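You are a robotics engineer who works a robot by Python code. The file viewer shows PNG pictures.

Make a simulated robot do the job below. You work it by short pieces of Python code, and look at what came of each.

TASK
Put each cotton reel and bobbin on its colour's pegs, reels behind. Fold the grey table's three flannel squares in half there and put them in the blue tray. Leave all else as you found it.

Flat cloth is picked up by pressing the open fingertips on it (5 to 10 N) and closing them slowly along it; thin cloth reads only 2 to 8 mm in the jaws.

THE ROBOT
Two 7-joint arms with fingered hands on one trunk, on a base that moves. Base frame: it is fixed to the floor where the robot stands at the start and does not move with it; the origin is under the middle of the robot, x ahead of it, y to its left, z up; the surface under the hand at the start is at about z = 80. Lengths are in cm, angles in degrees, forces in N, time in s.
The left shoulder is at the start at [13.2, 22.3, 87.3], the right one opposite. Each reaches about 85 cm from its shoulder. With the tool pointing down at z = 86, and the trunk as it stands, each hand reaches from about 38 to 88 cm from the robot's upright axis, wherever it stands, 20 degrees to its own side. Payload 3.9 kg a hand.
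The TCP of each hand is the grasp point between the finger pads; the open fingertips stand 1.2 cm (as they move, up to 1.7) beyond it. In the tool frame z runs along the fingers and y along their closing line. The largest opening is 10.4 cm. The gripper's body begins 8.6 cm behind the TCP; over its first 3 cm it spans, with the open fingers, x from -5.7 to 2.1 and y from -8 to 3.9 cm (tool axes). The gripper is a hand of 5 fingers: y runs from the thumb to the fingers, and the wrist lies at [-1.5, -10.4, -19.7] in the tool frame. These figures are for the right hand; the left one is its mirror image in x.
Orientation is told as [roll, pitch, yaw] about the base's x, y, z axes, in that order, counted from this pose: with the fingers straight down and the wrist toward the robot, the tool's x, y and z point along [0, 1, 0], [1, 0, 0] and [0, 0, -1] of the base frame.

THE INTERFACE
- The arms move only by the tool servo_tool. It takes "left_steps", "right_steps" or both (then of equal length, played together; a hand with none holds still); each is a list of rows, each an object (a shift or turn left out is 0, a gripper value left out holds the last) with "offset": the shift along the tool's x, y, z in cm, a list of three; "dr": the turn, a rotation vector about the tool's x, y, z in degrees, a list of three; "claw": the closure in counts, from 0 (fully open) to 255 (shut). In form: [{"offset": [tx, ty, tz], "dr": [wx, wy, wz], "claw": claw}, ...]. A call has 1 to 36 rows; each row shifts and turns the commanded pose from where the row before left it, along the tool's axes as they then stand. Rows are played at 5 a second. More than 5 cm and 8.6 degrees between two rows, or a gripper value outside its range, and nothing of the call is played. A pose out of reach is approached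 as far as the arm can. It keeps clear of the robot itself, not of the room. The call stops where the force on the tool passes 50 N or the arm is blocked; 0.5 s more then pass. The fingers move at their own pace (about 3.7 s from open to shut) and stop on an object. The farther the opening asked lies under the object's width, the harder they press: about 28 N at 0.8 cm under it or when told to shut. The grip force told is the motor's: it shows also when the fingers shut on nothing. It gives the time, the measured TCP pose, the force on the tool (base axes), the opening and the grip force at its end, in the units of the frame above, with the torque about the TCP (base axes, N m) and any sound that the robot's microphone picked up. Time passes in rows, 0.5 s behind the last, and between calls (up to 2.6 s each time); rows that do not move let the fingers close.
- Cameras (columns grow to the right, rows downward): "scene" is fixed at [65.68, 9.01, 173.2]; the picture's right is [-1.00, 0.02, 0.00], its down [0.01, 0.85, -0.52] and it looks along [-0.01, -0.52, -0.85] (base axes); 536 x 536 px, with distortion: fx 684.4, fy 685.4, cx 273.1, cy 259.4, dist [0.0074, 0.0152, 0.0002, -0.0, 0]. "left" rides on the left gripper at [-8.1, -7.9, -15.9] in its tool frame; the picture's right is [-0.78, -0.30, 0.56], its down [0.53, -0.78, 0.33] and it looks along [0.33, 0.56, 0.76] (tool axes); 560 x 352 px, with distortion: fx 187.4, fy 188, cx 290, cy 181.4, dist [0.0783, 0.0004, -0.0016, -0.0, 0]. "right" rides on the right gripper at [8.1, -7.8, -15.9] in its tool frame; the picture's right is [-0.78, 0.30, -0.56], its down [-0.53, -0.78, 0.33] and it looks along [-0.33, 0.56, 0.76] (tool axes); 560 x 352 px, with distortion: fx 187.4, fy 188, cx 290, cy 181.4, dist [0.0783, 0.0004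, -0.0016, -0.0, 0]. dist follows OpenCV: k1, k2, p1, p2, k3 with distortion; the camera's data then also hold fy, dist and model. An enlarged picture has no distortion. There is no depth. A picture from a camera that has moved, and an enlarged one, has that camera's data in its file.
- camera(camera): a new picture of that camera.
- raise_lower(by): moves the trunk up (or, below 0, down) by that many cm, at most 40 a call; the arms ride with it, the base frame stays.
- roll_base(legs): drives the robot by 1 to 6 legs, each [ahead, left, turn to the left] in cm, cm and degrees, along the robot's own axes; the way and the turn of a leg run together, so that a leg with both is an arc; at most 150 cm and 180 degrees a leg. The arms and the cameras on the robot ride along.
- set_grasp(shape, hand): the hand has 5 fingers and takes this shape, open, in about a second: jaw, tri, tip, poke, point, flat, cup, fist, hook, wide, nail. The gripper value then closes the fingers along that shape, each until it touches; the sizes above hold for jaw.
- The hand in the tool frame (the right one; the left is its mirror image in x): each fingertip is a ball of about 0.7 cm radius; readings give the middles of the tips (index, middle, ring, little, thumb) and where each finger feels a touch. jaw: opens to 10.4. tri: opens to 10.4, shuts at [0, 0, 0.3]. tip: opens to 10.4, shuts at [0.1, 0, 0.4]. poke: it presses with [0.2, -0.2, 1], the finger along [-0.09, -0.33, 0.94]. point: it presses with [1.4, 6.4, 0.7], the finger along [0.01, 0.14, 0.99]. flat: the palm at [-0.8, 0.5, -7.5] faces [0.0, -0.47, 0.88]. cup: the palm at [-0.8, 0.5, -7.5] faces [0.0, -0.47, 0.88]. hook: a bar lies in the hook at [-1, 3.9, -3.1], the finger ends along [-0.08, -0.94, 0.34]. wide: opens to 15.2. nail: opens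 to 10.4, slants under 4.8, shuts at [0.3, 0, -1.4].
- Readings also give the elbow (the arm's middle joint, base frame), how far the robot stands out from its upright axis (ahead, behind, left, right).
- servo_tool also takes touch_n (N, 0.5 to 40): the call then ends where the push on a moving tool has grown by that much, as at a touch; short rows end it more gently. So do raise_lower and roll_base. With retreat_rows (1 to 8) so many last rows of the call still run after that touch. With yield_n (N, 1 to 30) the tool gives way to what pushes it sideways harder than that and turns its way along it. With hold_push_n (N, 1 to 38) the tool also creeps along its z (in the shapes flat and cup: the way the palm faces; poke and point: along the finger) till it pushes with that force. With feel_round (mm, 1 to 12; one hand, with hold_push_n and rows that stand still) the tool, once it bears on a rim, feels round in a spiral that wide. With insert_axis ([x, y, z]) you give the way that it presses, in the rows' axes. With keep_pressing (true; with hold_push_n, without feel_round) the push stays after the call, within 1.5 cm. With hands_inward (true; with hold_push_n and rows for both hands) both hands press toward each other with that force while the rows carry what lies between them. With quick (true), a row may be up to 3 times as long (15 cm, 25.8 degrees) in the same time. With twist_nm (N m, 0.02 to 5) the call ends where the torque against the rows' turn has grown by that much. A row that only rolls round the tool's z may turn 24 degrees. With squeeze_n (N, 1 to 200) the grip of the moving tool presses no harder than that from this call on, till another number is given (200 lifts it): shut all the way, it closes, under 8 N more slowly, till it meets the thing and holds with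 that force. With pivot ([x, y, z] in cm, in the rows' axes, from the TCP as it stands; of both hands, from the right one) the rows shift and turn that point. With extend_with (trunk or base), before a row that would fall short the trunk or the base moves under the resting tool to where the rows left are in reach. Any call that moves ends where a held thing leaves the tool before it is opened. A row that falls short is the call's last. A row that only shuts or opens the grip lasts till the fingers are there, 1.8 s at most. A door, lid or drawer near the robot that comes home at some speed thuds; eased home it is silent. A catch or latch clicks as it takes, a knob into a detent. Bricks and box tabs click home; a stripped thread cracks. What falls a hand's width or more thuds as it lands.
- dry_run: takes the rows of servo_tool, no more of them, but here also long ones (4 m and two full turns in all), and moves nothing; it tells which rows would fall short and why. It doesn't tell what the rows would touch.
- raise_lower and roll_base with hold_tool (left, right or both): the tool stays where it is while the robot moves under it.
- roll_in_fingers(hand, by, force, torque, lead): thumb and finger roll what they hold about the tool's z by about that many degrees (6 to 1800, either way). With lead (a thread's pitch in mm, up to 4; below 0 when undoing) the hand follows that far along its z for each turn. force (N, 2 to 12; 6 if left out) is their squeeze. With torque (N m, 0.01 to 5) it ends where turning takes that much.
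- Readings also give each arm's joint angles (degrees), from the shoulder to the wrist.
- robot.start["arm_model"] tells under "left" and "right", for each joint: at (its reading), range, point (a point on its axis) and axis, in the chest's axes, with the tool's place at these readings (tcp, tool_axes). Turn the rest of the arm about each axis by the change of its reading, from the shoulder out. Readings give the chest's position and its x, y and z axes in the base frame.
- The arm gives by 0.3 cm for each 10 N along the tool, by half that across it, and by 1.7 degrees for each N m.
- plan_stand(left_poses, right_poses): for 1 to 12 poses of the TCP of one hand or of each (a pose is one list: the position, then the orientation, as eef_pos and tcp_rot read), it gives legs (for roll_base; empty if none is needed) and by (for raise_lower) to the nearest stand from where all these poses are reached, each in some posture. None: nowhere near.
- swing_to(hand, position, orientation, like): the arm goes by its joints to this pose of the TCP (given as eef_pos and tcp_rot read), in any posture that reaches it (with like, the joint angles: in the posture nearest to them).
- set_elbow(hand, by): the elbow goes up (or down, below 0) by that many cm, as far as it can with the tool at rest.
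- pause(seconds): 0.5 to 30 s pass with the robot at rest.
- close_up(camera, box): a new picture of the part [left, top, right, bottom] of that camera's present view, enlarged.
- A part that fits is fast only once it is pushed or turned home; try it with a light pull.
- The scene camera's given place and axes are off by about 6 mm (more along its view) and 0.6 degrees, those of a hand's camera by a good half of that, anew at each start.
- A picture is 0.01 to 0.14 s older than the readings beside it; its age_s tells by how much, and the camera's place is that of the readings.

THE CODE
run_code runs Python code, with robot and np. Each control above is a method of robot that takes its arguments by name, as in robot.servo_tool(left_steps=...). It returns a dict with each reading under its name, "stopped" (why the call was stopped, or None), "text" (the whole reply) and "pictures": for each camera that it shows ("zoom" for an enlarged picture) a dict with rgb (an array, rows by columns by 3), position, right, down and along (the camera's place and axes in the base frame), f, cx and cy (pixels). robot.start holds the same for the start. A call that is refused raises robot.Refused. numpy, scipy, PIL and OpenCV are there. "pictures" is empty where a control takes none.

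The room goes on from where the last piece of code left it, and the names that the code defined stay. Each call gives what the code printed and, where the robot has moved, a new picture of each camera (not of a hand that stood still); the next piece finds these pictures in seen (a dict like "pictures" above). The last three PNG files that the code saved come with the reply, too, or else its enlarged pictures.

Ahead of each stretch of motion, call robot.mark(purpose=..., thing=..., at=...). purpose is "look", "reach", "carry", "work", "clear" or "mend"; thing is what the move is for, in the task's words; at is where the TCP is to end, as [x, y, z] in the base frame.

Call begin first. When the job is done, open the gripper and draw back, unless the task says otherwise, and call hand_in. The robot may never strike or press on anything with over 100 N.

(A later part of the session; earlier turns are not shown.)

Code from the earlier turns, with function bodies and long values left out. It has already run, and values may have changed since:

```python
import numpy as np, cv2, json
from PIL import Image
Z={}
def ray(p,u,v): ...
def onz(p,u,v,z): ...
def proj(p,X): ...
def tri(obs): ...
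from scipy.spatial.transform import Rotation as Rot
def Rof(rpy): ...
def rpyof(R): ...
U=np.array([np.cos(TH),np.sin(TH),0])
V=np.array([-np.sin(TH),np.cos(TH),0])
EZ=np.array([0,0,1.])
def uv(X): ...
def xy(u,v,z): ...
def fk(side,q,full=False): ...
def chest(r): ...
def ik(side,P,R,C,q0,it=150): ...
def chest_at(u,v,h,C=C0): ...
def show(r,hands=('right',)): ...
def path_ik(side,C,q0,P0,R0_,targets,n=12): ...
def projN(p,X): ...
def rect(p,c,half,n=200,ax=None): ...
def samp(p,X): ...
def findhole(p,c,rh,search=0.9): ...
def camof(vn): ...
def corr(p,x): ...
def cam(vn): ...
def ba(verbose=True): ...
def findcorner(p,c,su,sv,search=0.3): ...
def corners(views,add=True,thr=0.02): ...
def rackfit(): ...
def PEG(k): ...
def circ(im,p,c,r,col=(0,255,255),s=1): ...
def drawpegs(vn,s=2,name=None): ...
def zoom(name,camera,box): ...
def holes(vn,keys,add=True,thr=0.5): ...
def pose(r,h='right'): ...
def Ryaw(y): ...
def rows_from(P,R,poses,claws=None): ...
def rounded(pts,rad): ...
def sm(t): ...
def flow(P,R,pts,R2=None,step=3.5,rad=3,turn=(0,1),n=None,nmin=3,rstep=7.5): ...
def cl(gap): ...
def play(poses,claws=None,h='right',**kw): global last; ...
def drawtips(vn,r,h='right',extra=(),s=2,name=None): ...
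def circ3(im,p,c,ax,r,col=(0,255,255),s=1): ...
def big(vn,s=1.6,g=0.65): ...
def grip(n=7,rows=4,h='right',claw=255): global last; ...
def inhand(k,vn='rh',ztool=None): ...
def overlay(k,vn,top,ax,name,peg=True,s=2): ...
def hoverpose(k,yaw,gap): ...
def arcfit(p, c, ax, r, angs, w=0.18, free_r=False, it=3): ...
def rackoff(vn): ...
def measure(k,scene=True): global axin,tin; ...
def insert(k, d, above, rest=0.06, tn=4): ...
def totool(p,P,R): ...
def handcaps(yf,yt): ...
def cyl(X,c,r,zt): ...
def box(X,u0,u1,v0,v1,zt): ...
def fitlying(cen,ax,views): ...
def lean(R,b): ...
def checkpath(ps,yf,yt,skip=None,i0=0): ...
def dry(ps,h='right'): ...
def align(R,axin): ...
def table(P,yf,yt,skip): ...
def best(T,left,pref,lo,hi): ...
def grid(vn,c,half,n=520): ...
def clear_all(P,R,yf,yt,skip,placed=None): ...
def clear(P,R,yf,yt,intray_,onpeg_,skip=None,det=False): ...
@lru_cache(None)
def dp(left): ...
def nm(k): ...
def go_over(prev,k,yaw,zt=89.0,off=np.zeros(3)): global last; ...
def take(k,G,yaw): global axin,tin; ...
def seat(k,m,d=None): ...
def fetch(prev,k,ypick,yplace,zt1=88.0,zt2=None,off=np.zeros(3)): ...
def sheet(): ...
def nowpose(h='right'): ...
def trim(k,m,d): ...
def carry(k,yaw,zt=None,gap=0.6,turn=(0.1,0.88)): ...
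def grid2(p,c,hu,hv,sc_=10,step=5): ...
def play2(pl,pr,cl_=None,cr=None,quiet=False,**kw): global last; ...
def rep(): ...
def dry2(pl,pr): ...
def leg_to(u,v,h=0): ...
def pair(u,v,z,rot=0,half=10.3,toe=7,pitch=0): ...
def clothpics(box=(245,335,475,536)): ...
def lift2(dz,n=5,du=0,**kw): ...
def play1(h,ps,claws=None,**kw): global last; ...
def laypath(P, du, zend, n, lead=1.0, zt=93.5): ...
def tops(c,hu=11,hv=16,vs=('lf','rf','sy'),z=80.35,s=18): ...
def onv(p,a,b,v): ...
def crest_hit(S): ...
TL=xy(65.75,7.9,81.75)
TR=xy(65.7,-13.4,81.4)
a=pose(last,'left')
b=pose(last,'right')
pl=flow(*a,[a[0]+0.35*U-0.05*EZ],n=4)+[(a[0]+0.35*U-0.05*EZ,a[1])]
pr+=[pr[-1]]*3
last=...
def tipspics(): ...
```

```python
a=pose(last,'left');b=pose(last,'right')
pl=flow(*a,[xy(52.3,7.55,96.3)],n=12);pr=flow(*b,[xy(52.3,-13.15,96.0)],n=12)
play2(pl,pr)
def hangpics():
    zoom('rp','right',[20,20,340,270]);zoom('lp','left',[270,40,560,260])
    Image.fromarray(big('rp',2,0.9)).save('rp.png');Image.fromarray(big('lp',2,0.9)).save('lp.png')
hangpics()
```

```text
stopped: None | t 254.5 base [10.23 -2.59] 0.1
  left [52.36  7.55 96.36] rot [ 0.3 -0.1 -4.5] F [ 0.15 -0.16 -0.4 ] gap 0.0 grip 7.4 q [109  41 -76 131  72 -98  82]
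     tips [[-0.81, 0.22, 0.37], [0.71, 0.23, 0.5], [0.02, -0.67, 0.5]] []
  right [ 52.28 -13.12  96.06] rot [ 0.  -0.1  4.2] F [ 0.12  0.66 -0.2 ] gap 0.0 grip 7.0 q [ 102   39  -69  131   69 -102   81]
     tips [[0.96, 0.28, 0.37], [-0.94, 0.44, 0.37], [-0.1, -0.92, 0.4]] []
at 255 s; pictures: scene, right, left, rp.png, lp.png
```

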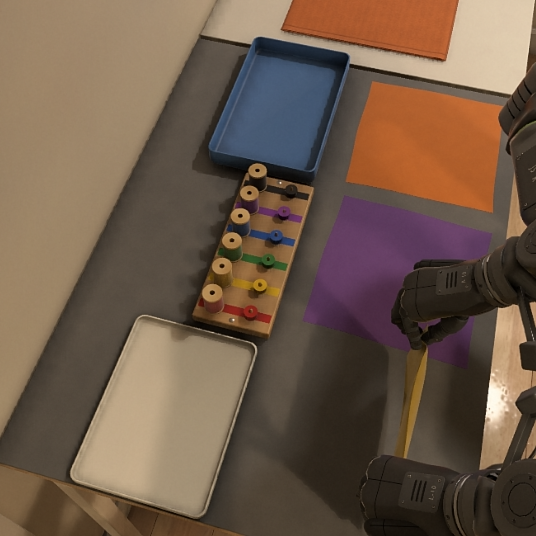

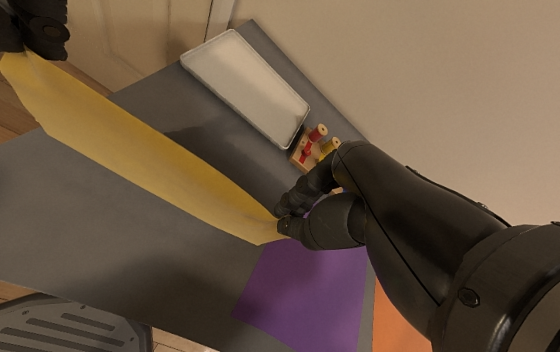

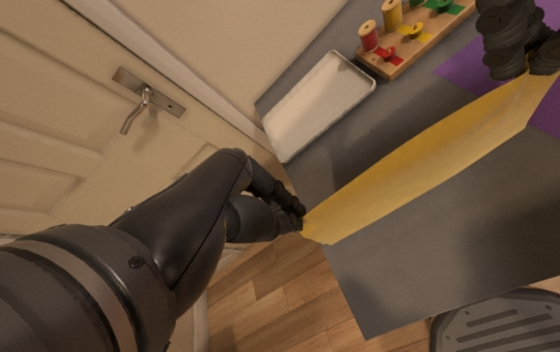

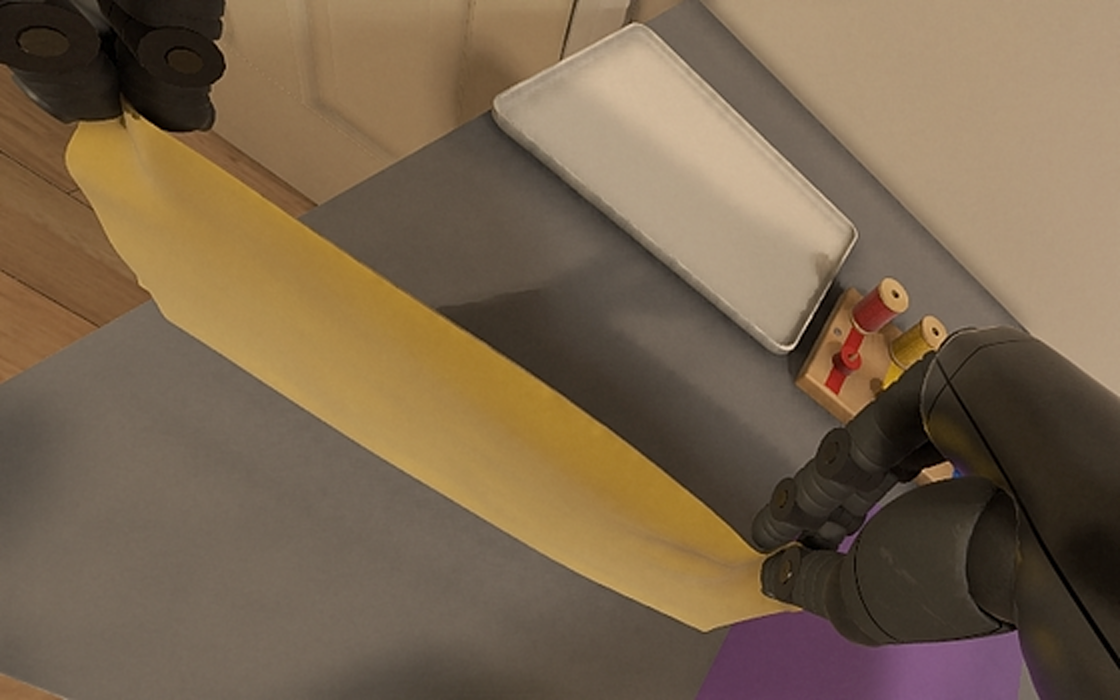

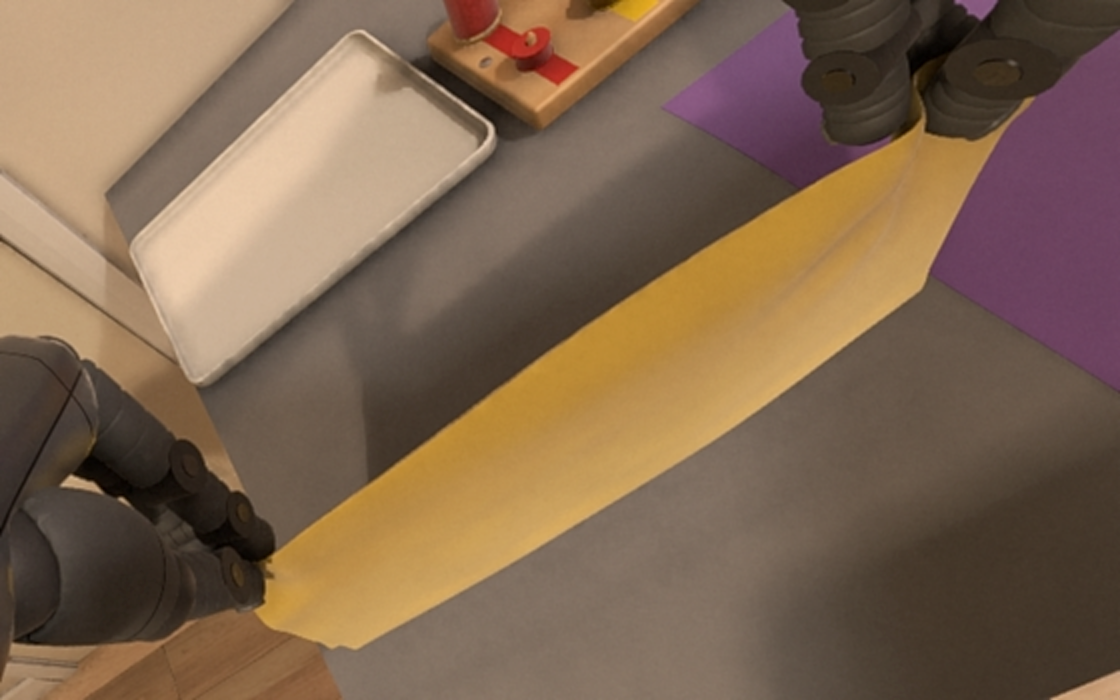

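```python
for n,p,q in [('L near',(168,322),(358,648)),('R near',(706,631),(924,288)),('L far',(142,287),(333,646))]:
    X,e=tri([(cam('rp'),p[0]/2,p[1]/2),(cam('lp'),q[0]/2,q[1]/2)]);print(n,uv(X),e)
def lay(du,zend,n=20,lead=1.2,zt=93.5):
    a=pose(last,'left');b=pose(last,'right')
    pl=[(p,a[1]) for p in laypath(a[0],du,zend,n,lead,zt)];pr=[(p,b[1]) for p in laypath(b[0],du,zend,n,lead,zt)]
    if not dry2(pl,pr): return None
    return play2(pl,pr)
def topsnow(c,**kw):
    Z['rf']=robot.camera(camera='right')['pictures']['right'];Z['lf']=robot.camera(camera='left')['pictures']['left']
    q=proj(cam('s0'),xy(*c,80.3));x0=int(np.clip(q[0]-100,0,336));y0=int(np.clip(q[1]-100,0,336));zoom('sy','scene',[x0,y0,x0+200,y0+200]);tops(c,**kw)
robot.mark(purpose='work',thing='yellow flannel square',at=xy(65.3,-13.15,82.1).tolist())
if lay(13,82.1) and not last['stopped']:
    robot.mark(purpose='clear',thing='yellow flannel square',at=(pose(last)[0]+2.5*EZ).tolist())
    last=robot.servo_tool(left_steps=[dict(claw=185)],right_steps=[dict(claw=185)])
    lift2(2.5,3);topsnow((59,-3))
    zoom('lp','left',[230,150,420,352]);zoom('rp','right',[160,150,350,352])
    Image.fromarray(np.vstack([big('lp',1.5,0.9),big('rp',1.5,0.9)])).save('hp.png')
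```

```text
L near [51.31  8.96 84.03] [0.03, 0.03]
R near [ 51.82 -16.03  83.76] [0.03, 0.03]
L far [51.45  9.41 85.74] [0.0, 0.0]
['every row is in reach']
stopped: None | t 259.5 base [10.23 -2.59] 0.1
  left [65.31  7.58 82.06] rot [ 0.3 -0.1 -4.5] F [-0.19 -0.06  0.  ] gap 0.0 grip 6.8 q [ 92  37 -87 108  49 -76  70]
     tips [[-0.81, 0.22, 0.37], [0.71, 0.23, 0.5], [0.02, -0.67, 0.5]] []
  right [ 65.28 -13.17  82.1 ] rot [-0.1 -0.1  4.2] F [-0.55  0.46 -0.1 ] gap 0.0 grip 7.1 q [ 87  37 -81 108  47 -80  68]
     tips [[0.96, 0.28, 0.37], [-0.94, 0.44, 0.37], [-0.1, -0.92, 0.4]] []
stopped: None | t 262.0 base [10.23 -2.59] 0.1
  left [65.28  7.52 84.5 ] rot [ 0.3 -0.1 -4.5] F [-0.03  0.1  -0.2 ] gap 2.94 grip 0.1 q [ 95  37 -86 109  52 -78  70]
     tips [[-0.77, 2.11, 0.38], [0.81, 2.09, 0.39], [-0.06, -2.15, 0.31]] []
  right [ 65.36 -13.16  84.56] rot [-0.1 -0.1  4.2] F [ 0.18  0.47 -0.1 ] gap 2.97 grip 0.1 q [ 91  37 -81 108  50 -81  68]
     tips [[0.93, 2.14, 0.39], [-0.81, 2.1, 0.4], [-0.05, -2.26, 0.26]] []
at 262 s; pictures: scene, right, left, tops.png, hp.png
```

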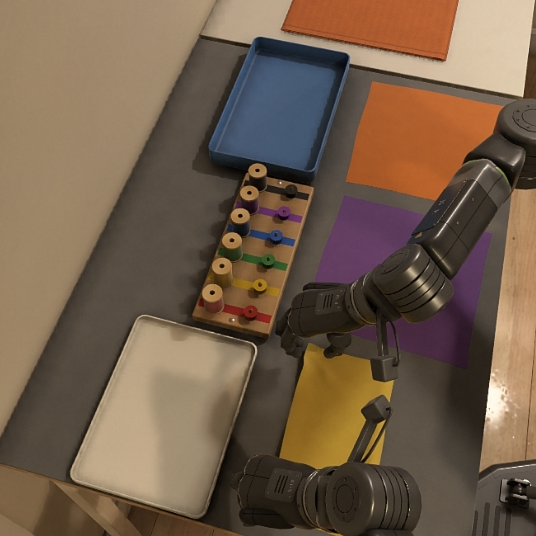

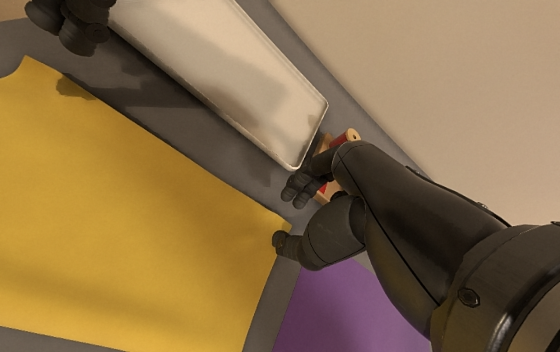

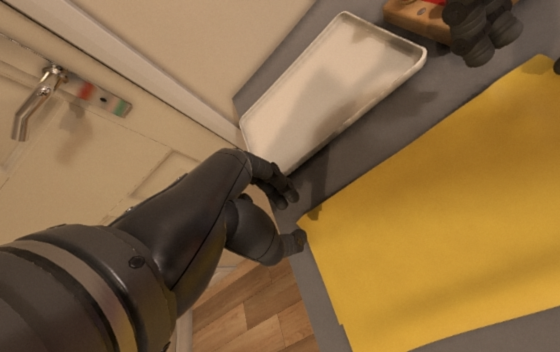

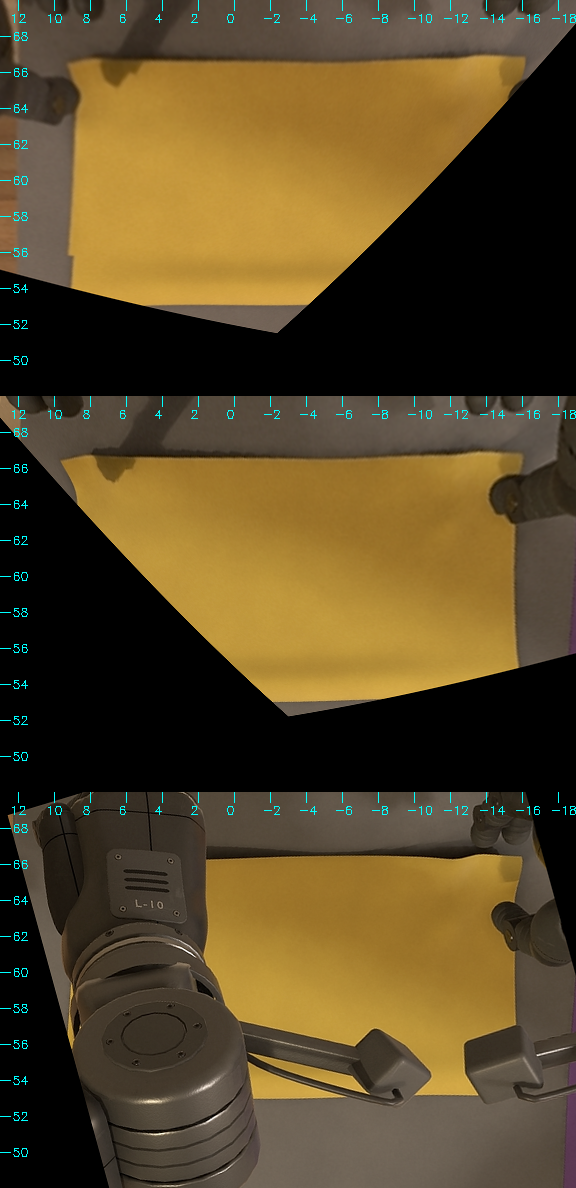

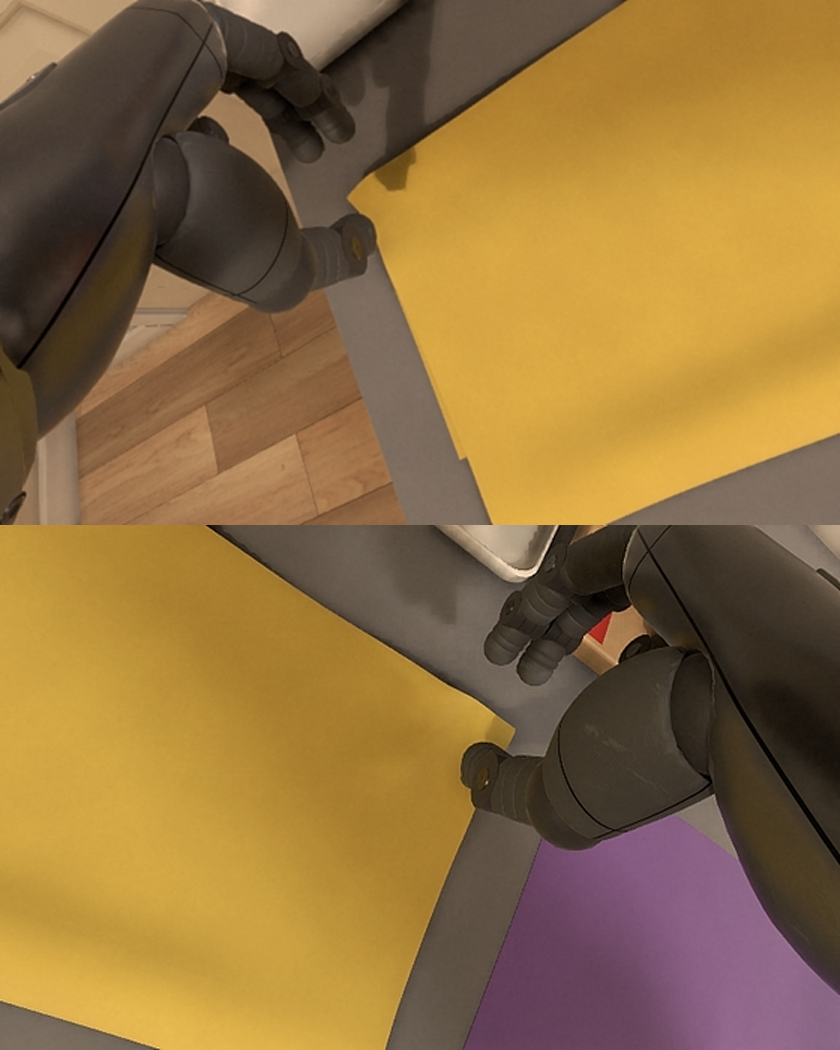

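```python
robot.mark(purpose='work',thing='yellow flannel square',at=xy(66.6,-13.3,81.4).tolist())
def pitchR(R,deg): return Rot.from_rotvec(-np.radians(deg)*V).as_matrix()@R
a=pose(last,'left');b=pose(last,'right')
RL_,RR_=pitchR(Ryaw(-4),3),pitchR(Ryaw(4),3)
print('thumb z against fingers',(RL_@[0,-2.2,0.3])[2]-(RL_@[0,2.1,0.4])[2])
pl=flow(*a,[xy(65.4,7.1,81.7)],RL_,n=5);pr=flow(*b,[xy(65.4,-13.6,81.7)],RR_,n=5)
play2(pl,pr)
a=pose(last,'left');b=pose(last,'right')
st=[0,0,0,0,0.3,0.6,0.9,1.2,1.2]
play2([(a[0]+x*U,a[1]) for x in st],[(b[0]+x*U,b[1]) for x in st],hold_push_n=3)
topsnow((59,-3));tipspics()
```

```text
thumb z against fingers -0.12463346100545014
stopped: None | t 263.5 base [10.23 -2.59] 0.1
  left [65.38  7.11 81.73] rot [ 0.2 -2.9 -3.5] F [-0.02  0.41  0.1 ] gap 2.94 grip 0.0 q [ 91  37 -88 110  45 -76  74]
     tips [[-0.77, 2.11, 0.38], [0.81, 2.09, 0.39], [-0.06, -2.15, 0.31]] []
  right [ 65.33 -13.62  81.73] rot [ 0.  -3.1  3.8] F [0.22 0.69 0.4 ] gap 2.97 grip 0.1 q [ 87  38 -82 110  43 -78  70]
     tips [[0.93, 2.14, 0.39], [-0.81, 2.1, 0.4], [-0.05, -2.26, 0.26]] []
stopped: None | t 265.9 base [10.23 -2.59] 0.1
  left [66.6   7.15 81.39] rot [ 0.3 -2.8 -3.5] F [-1.92  0.17  3.3 ] gap 2.64 grip 0.0 q [ 91  36 -88 107  45 -75  72]
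     tips [[-0.77, 2.11, 0.38], [0.81, 2.09, 0.39], [0.05, -2.19, 0.43]] []
  right [ 66.55 -13.52  81.47] rot [ 0.1 -3.   3.9] F [-1.82  0.51  3.7 ] gap 2.71 grip 0.0 q [ 86  37 -82 107  43 -77  69]
     tips [[0.93, 2.14, 0.39], [-0.81, 2.1, 0.4], [-0.17, -2.28, 0.31]] []
at 266 s; pictures: scene, right, left, tops.png, hp.png
```

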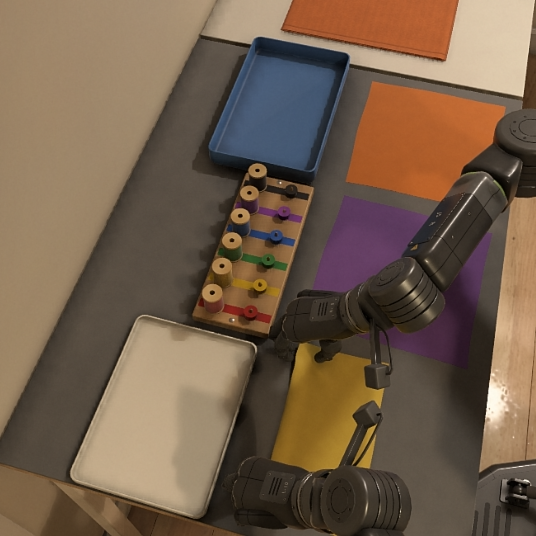

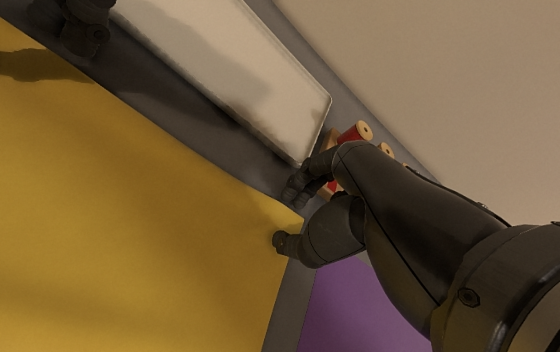

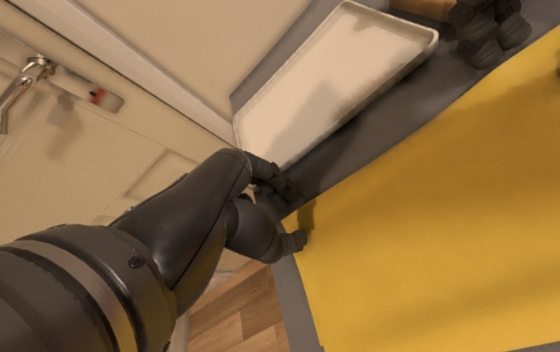

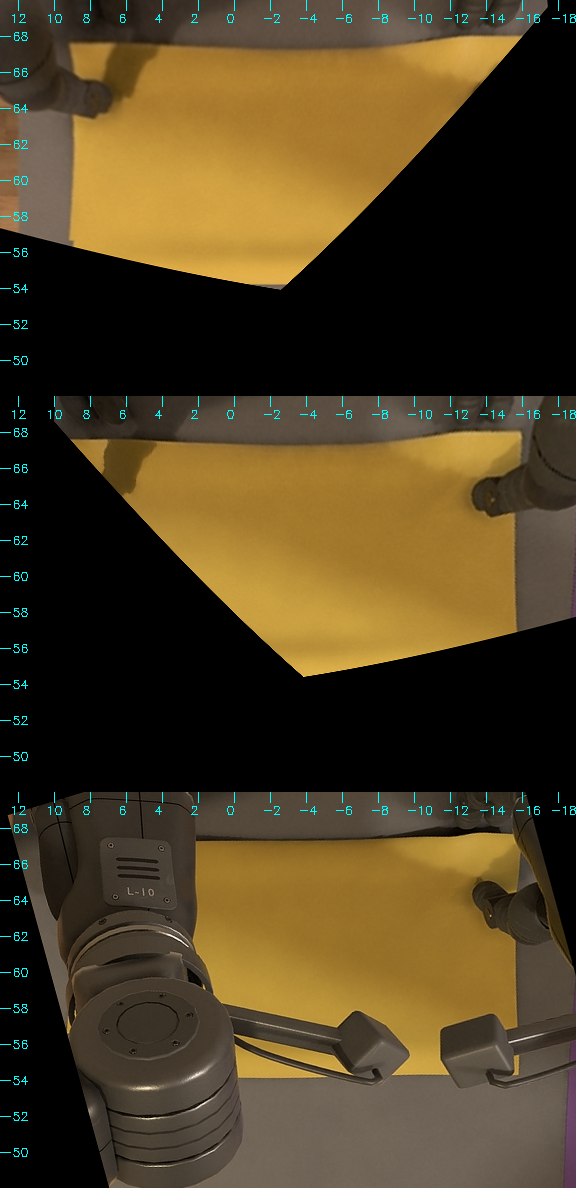

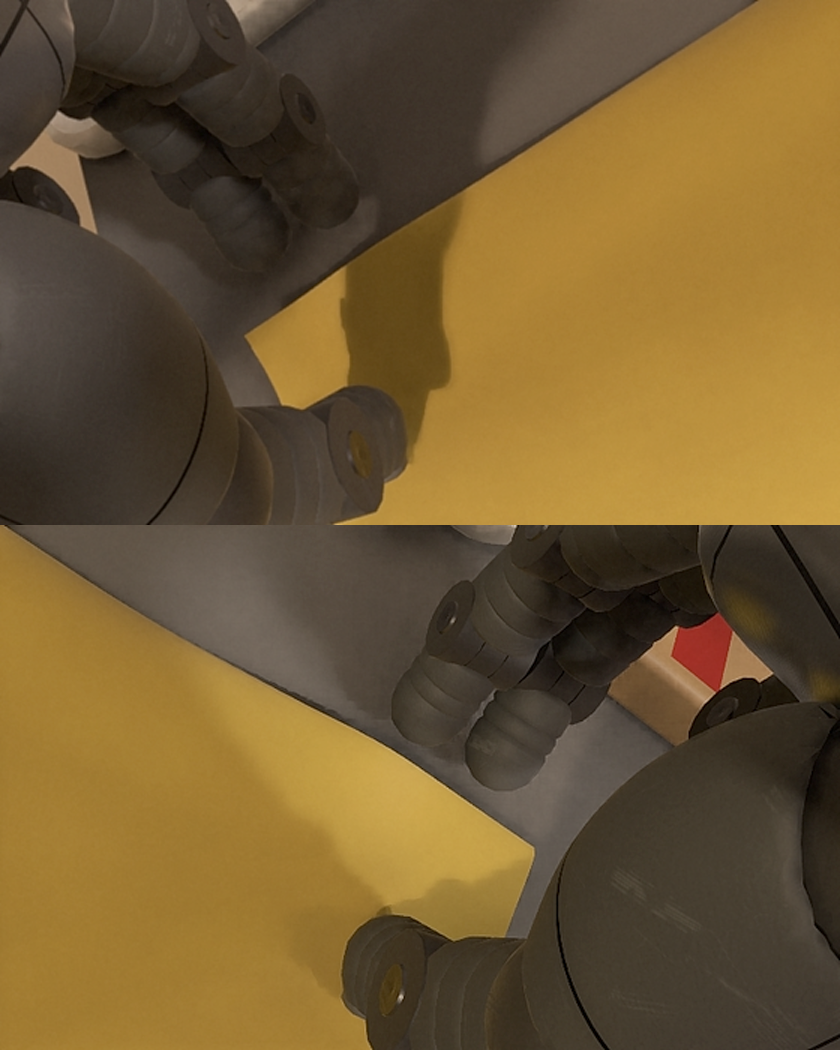

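```python
robot.mark(purpose='reach',thing='folded yellow flannel square',at=xy(67.2,-13.6,81.4).tolist())
a=pose(last,'left');b=pose(last,'right')
pl=flow(*a,[xy(67.15,7.15,81.38)],Ryaw(-4),n=5);pr=flow(*b,[xy(67.3,-13.55,81.42)],Ryaw(4),n=5)
pl+=[pl[-1]]*3;pr+=[pr[-1]]*3
play2(pl,pr,[None,None]+[255]*6,[None,None]+[255]*6,squeeze_n=7)
tipspics()
```

```text
stopped: None | t 268.2 base [10.23 -2.59] 0.1
  left [67.17  7.12 81.34] rot [ 0.1 -0.1 -4.4] F [ 0.29 -0.64  1.8 ] gap 0.0 grip 6.8 q [ 92  35 -87 104  49 -74  69]
     tips [[-0.89, 0.26, 0.4], [0.89, 0.23, 0.49], [-0.05, -0.93, 0.45]] []
  right [ 67.37 -13.6   81.54] rot [-0.4 -0.5  3.9] F [0.22 0.69 3.5 ] gap 0.0 grip 4.5 q [ 87  36 -82 104  47 -77  66]
     tips [[0.84, 0.01, 0.29], [-0.82, 0.32, 0.4], [0.01, -0.65, 0.43]] []
at 268 s; pictures: scene, right, left, hp.png
```

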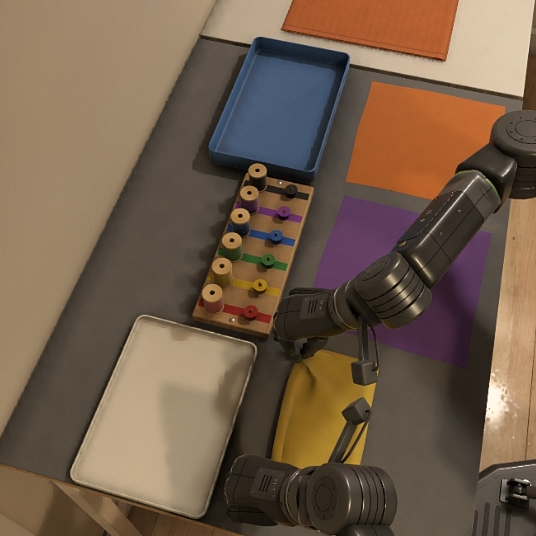

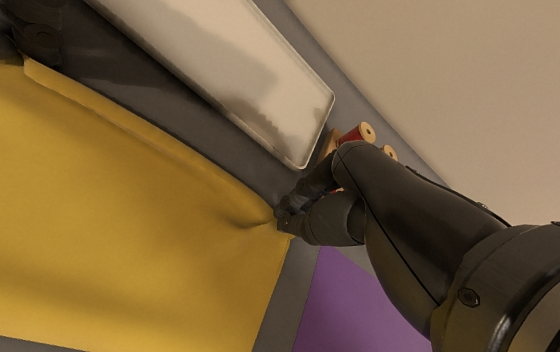

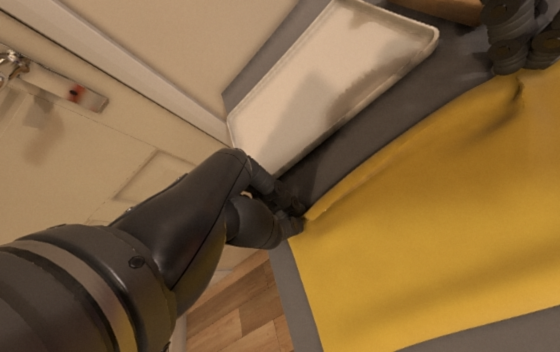

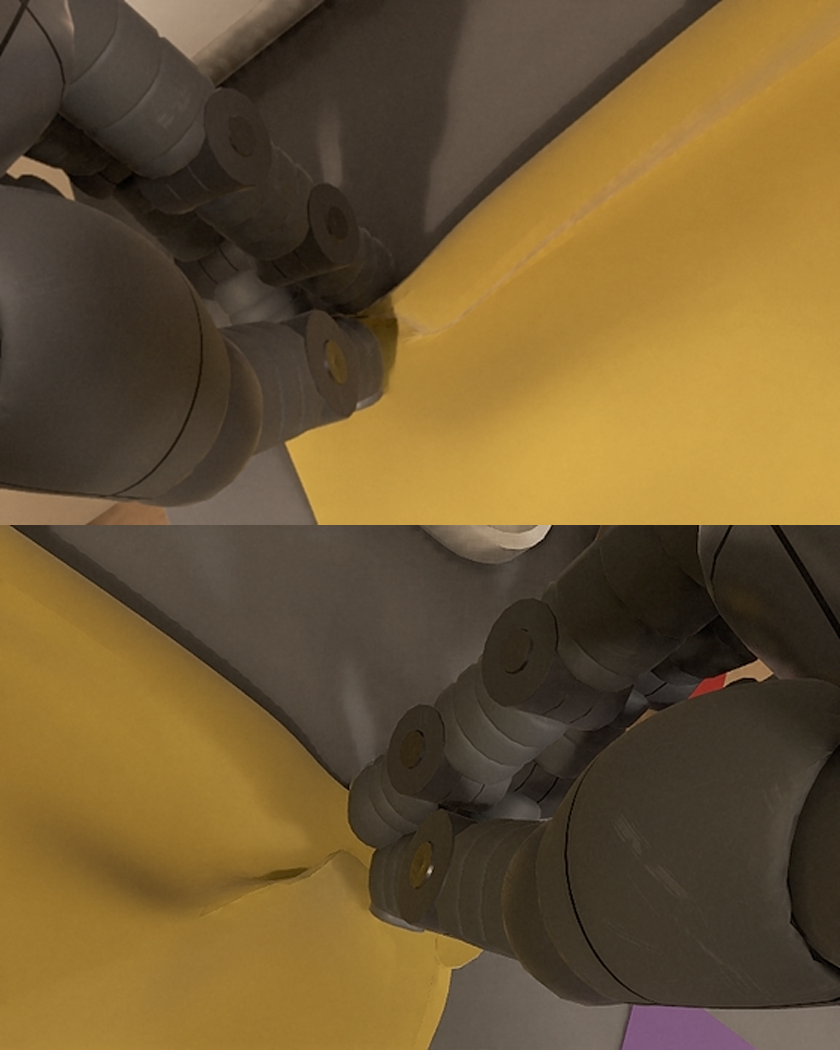

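```python
robot.mark(purpose='carry',thing='folded yellow flannel square',at=xy(86,-70,82.4).tolist())
lift2(4.5,6,du=-1.5);tipspics()
```

```text
stopped: None | t 270.0 base [10.23 -2.59] 0.1
  left [65.67  7.11 85.72] rot [ 0.1 -0.1 -4.4] F [ 0.1   0.03 -0.2 ] gap 0.0 grip 7.5 q [ 95  36 -84 108  53 -80  68]
     tips [[-0.93, 0.21, 0.35], [0.89, 0.23, 0.49], [-0.02, -1.07, 0.4]] []
  right [ 65.87 -13.58  85.82] rot [-0.5  0.1  3.9] F [-0.04  0.51 -0.4 ] gap 0.0 grip 3.1 q [ 91  36 -78 107  52 -83  66]
     tips [[0.91, 0.32, 0.41], [-0.89, 0.33, 0.43], [-0.05, -0.5, 0.36]] []
at 270 s; pictures: scene, right, left, hp.png
```

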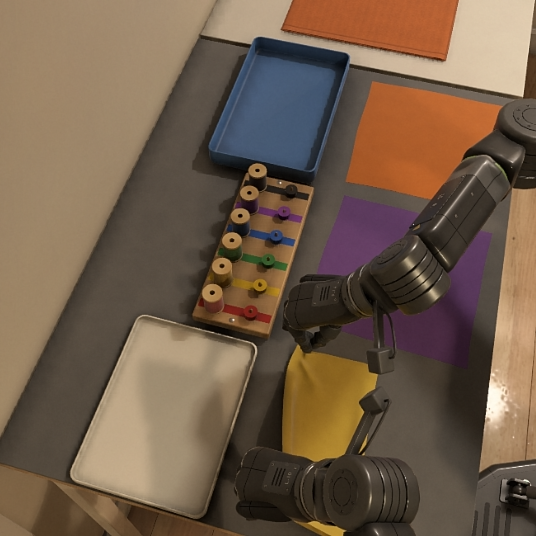

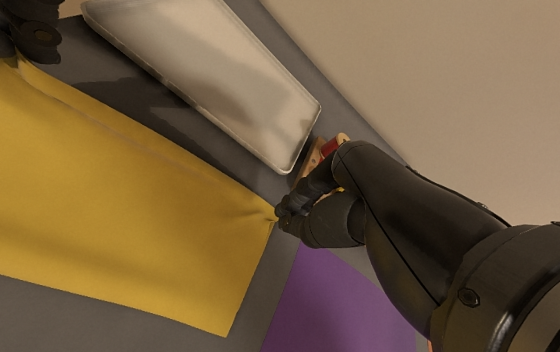

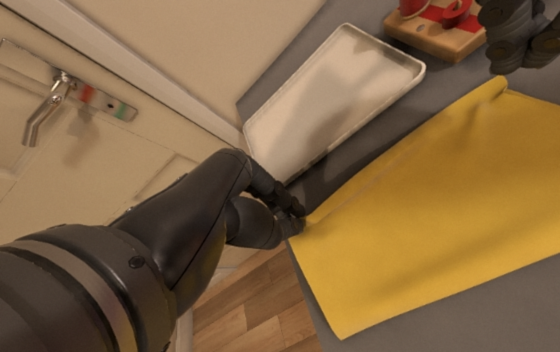

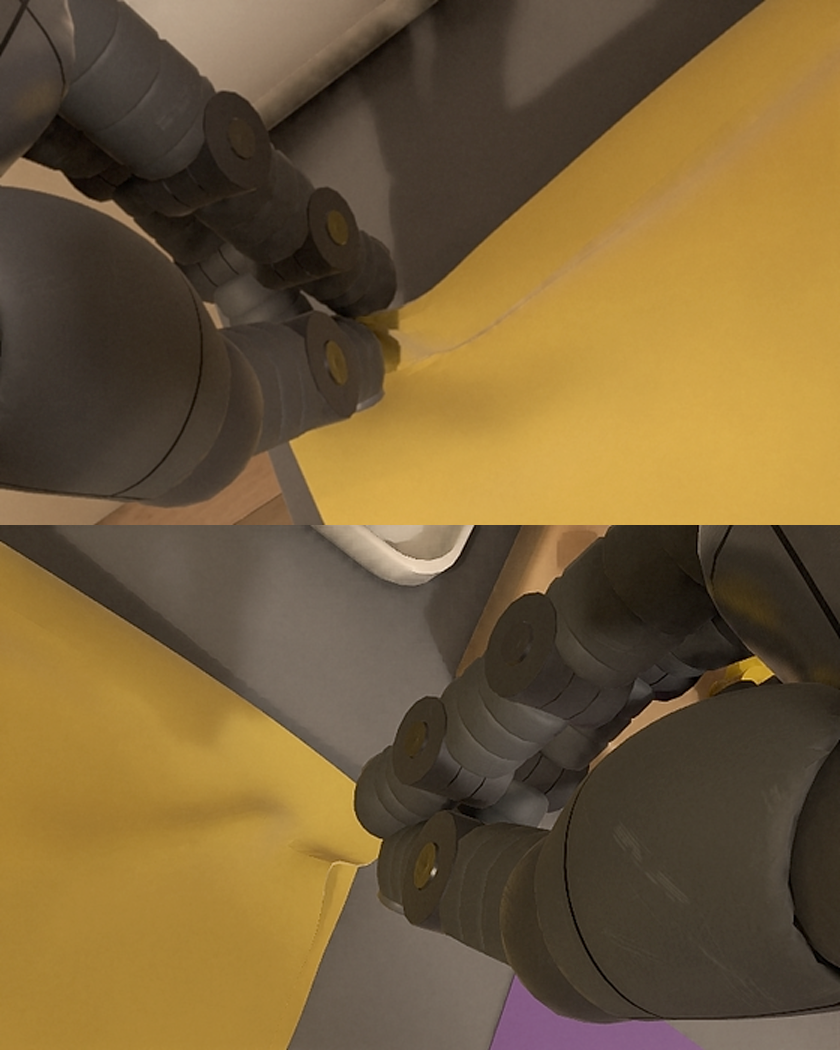

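```python
robot.mark(purpose='mend',thing='folded yellow flannel square',at=xy(67,-13,81.4).tolist())
last=robot.servo_tool(right_steps=[dict(claw=190)]);rep()
zoom('sp2','scene',[265,320,355,410]);zoom('rp2','right',[215,180,325,250]);zoom('lp2','left',[440,50,560,130])
for n in ('sp2','rp2','lp2'): Image.fromarray(big(n,1.5,0.9)).save(n+'.png')
```

```text
stopped: None | t 271.5 base [10.23 -2.59] 0.1
  left [65.69  7.1  85.72] rot [ 0.1 -0.1 -4.4] F [ 0.   0.  -0.1] gap 0.0 grip 7.2 q [ 95  36 -84 108  53 -80  68]
     tips [[-0.93, 0.21, 0.35], [0.89, 0.23, 0.49], [-0.02, -1.07, 0.4]] []
  right [ 65.87 -13.61  85.81] rot [-0.5  0.1  3.9] F [-0.07  0.6  -0.4 ] gap 2.57 grip 0.1 q [ 91  36 -78 107  52 -83  66]
     tips [[0.95, 2.03, 0.4], [-0.84, 2.13, 0.44], [-0.01, -2.14, 0.36]] []
at 272 s; pictures: scene, right, sp2.png, rp2.png, lp2.png
```

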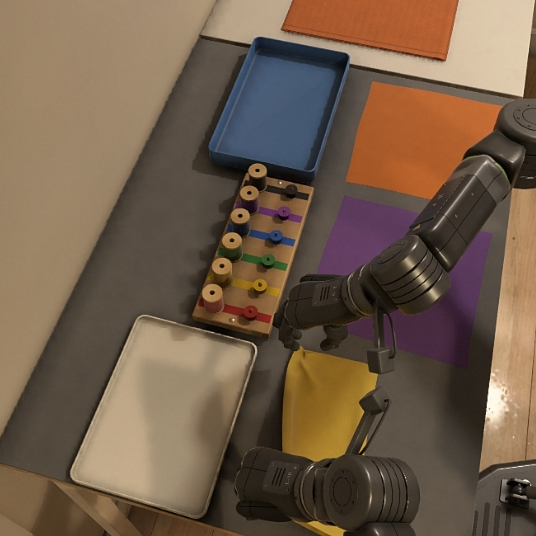

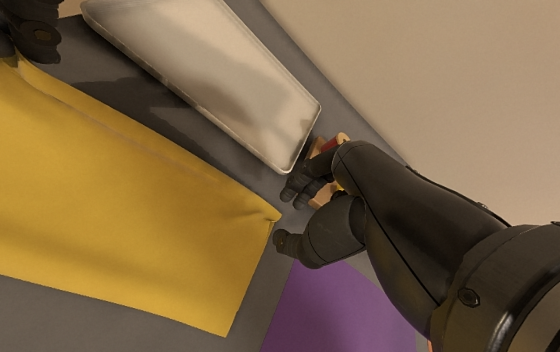

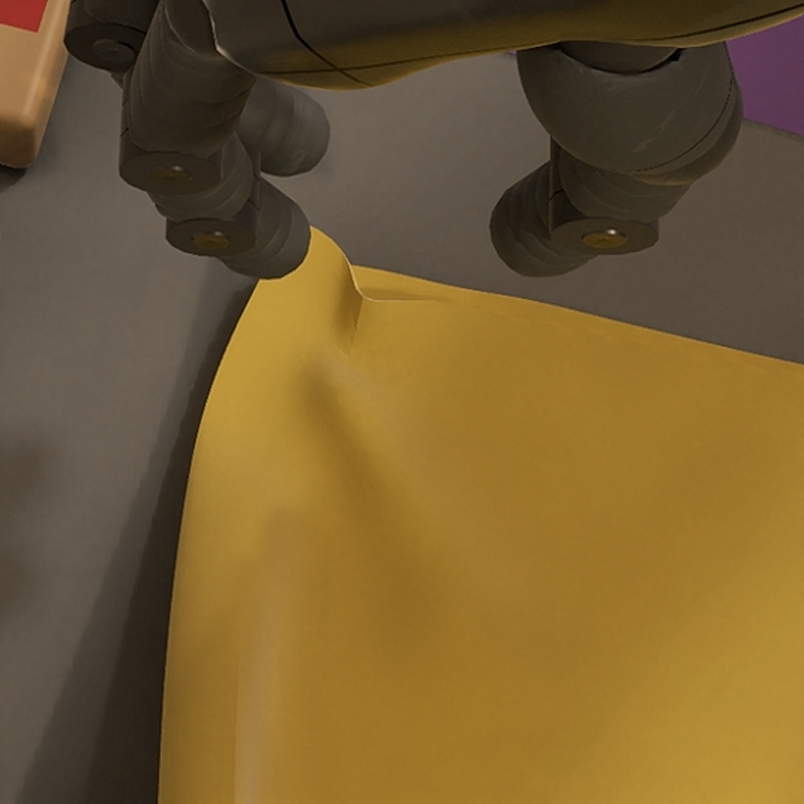

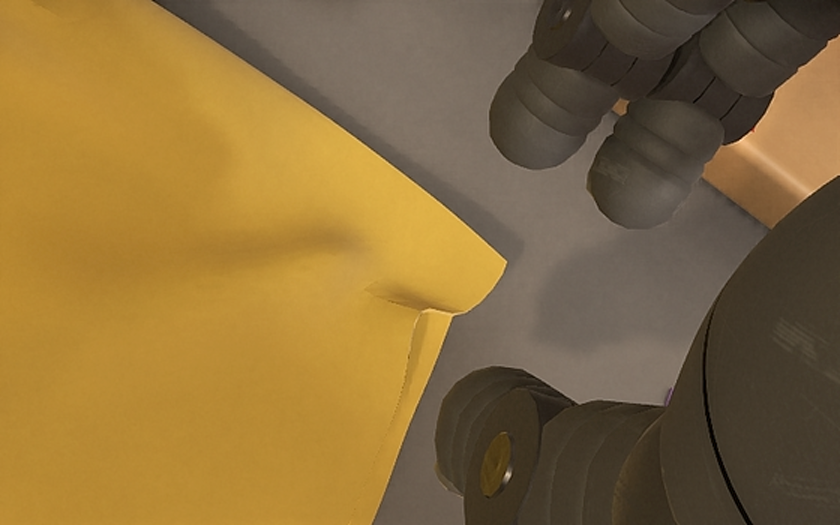

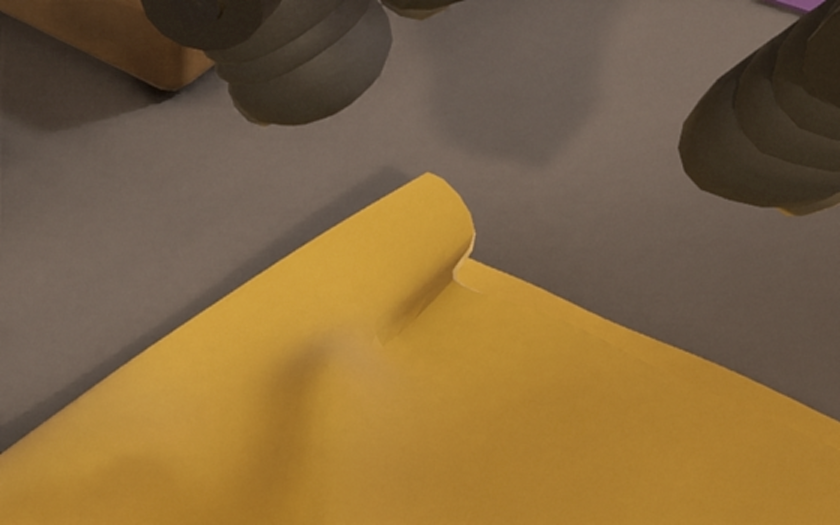

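```python
for n,obs in [('nose',[('rp2',506,262),('lp2',429,172)]),('top',[('rp2',455,314),('lp2',474,240),('sp2',350,268)]),('foot',[('rp2',420,314),('lp2',454,275),('sp2',368,299)]),('crease',[('rp2',367,290),('lp2',378,343),('sp2',350,350)])]:
    X,e=tri([(cam(v),a/1.5,b/1.5) for v,a,b in obs]);print(n,uv(X),e)
print([uv(onz(cam('sp2'),a/1.5,b/1.5,80.8)) for a,b in [(258,283),(215,370),(185,490),(165,650)]])
```

```text
nose [ 68.05 -15.01  80.89] [0.01, 0.01]
top [ 66.71 -14.41  81.  ] [0.08, 0.03, 0.06]
foot [ 66.29 -13.78  81.27] [0.07, 0.08, 0.04]
crease [ 66.42 -13.06  80.58] [0.05, 0.12, 0.07]
[array([ 68.1 , -13.78,  80.8 ]), array([ 68.39, -12.11,  80.8 ]), array([68.34, -9.96, 80.8 ]), array([67.96, -7.27, 80.8 ])]
at 272 s; pictures: none, as the robot has not moved
```

```python
P,R=pose(last);T_=xy(67.25,-12.9,81.5)
play1('right',flow(P,R,[T_+2*EZ,T_],pitchR(Ryaw(4),-2.5),n=7,rad=1.2))
last=robot.servo_tool(right_steps=[{}]*3+[dict(claw=255)]*6,hold_push_n=5,squeeze_n=7);rep()
tipspics()
```

```text
stopped: None | t 273.2 base [10.23 -2.59] 0.1
  left [65.69  7.1  85.72] rot [ 0.1 -0.1 -4.4] F [-0.12  0.07 -0.2 ] gap 0.0 grip 7.9 q [ 95  36 -84 108  53 -80  68]
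     tips [[-0.93, 0.21, 0.35], [0.89, 0.23, 0.49], [-0.02, -1.07, 0.4]] []
  right [ 67.23 -12.92  81.57] rot [0.3 2.4 3.9] F [0.11 0.34 0.3 ] gap 2.57 grip 0.1 q [ 88  34 -81 102  50 -78  64]
     tips [[0.95, 2.03, 0.4], [-0.84, 2.13, 0.44], [-0.01, -2.14, 0.36]] []
stopped: None | t 276.9 base [10.23 -2.59] 0.1
  left [65.68  7.13 85.71] rot [ 0.1 -0.1 -4.4] F [ 0.   0.  -0.1] gap 0.0 grip 6.5 q [ 95  36 -84 107  53 -80  68]
     tips [[-0.93, 0.21, 0.35], [0.89, 0.23, 0.49], [-0.02, -1.07, 0.4]] []
  right [ 67.23 -12.82  81.36] rot [0.4 2.3 3.9] F [-0.96  1.49  4.5 ] gap 0.0 grip 6.5 q [ 87  34 -81 101  50 -78  64]
     tips [[0.96, 0.23, 0.36], [-0.91, 0.32, 0.48], [0.0, -0.92, 0.54]] []
at 277 s; pictures: scene, right, hp.png
```

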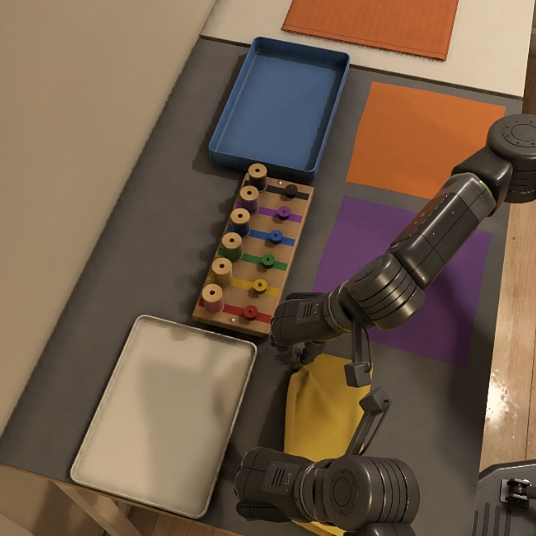

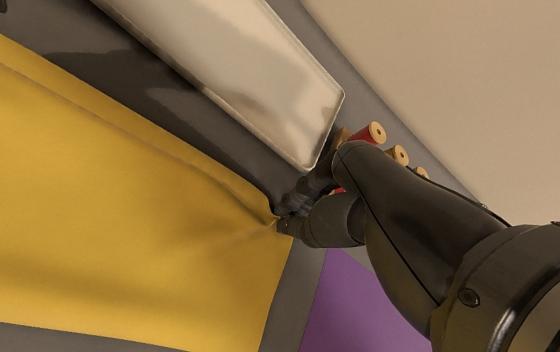

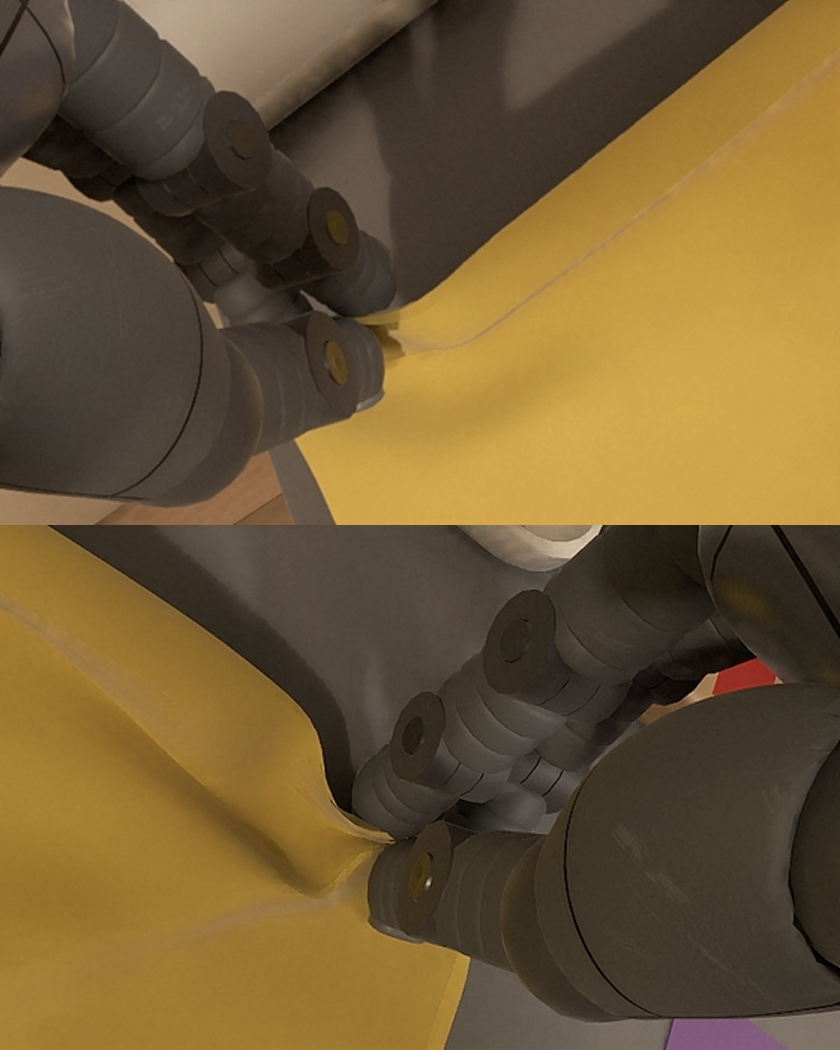

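```python
robot.mark(purpose='carry',thing='folded yellow flannel square',at=xy(86,-70,82.4).tolist())
a=pose(last,'left');b=pose(last,'right')
play2(flow(*a,[xy(65.4,7.2,86.8)],n=5),flow(*b,[xy(65.4,-13.1,86.8)],Ryaw(4),n=5))
if min(last['left_gripper_force'],last['right_gripper_force'])>5:
    a=pose(last,'left');b=pose(last,'right')
    play2(flow(*a,[xy(64,7.2,98.5)],n=9),flow(*b,[xy(64,-13.1,98.5)],n=9))
hangpics()
```

```text
stopped: None | t 278.4 base [10.23 -2.59] 0.1
  left [65.44  7.19 86.82] rot [ 0.1 -0.2 -4.4] F [-0.11  0.38 -0.3 ] gap 0.0 grip 7.0 q [ 96  37 -83 108  54 -81  68]
     tips [[-0.93, 0.21, 0.35], [0.89, 0.23, 0.49], [-0.02, -1.07, 0.4]] []
  right [ 65.41 -13.19  86.57] rot [0.2 0.4 3.9] F [ 0.05  0.54 -0.5 ] gap 0.0 grip 6.8 q [ 91  36 -77 108  52 -84  66]
     tips [[0.92, 0.27, 0.4], [-0.89, 0.35, 0.42], [0.05, -0.84, 0.45]] []
stopped: None | t 280.6 base [10.23 -2.59] 0.1
  left [64.    7.25 98.49] rot [ 0.1 -0.1 -4.4] F [-0.25  0.14  0.  ] gap 0.0 grip 7.0 q [108  36 -77 106  68 -90  64]
     tips [[-0.93, 0.21, 0.35], [0.89, 0.23, 0.49], [-0.02, -1.07, 0.4]] []
  right [ 63.92 -13.03  98.5 ] rot [0.2 0.4 3.9] F [ 0.18  0.47 -0.1 ] gap 0.0 grip 7.5 q [103  34 -70 106  65 -95  63]
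     tips [[0.92, 0.27, 0.4], [-0.89, 0.35, 0.42], [0.05, -0.84, 0.45]] []
at 281 s; pictures: scene, right, left, rp.png, lp.png
```

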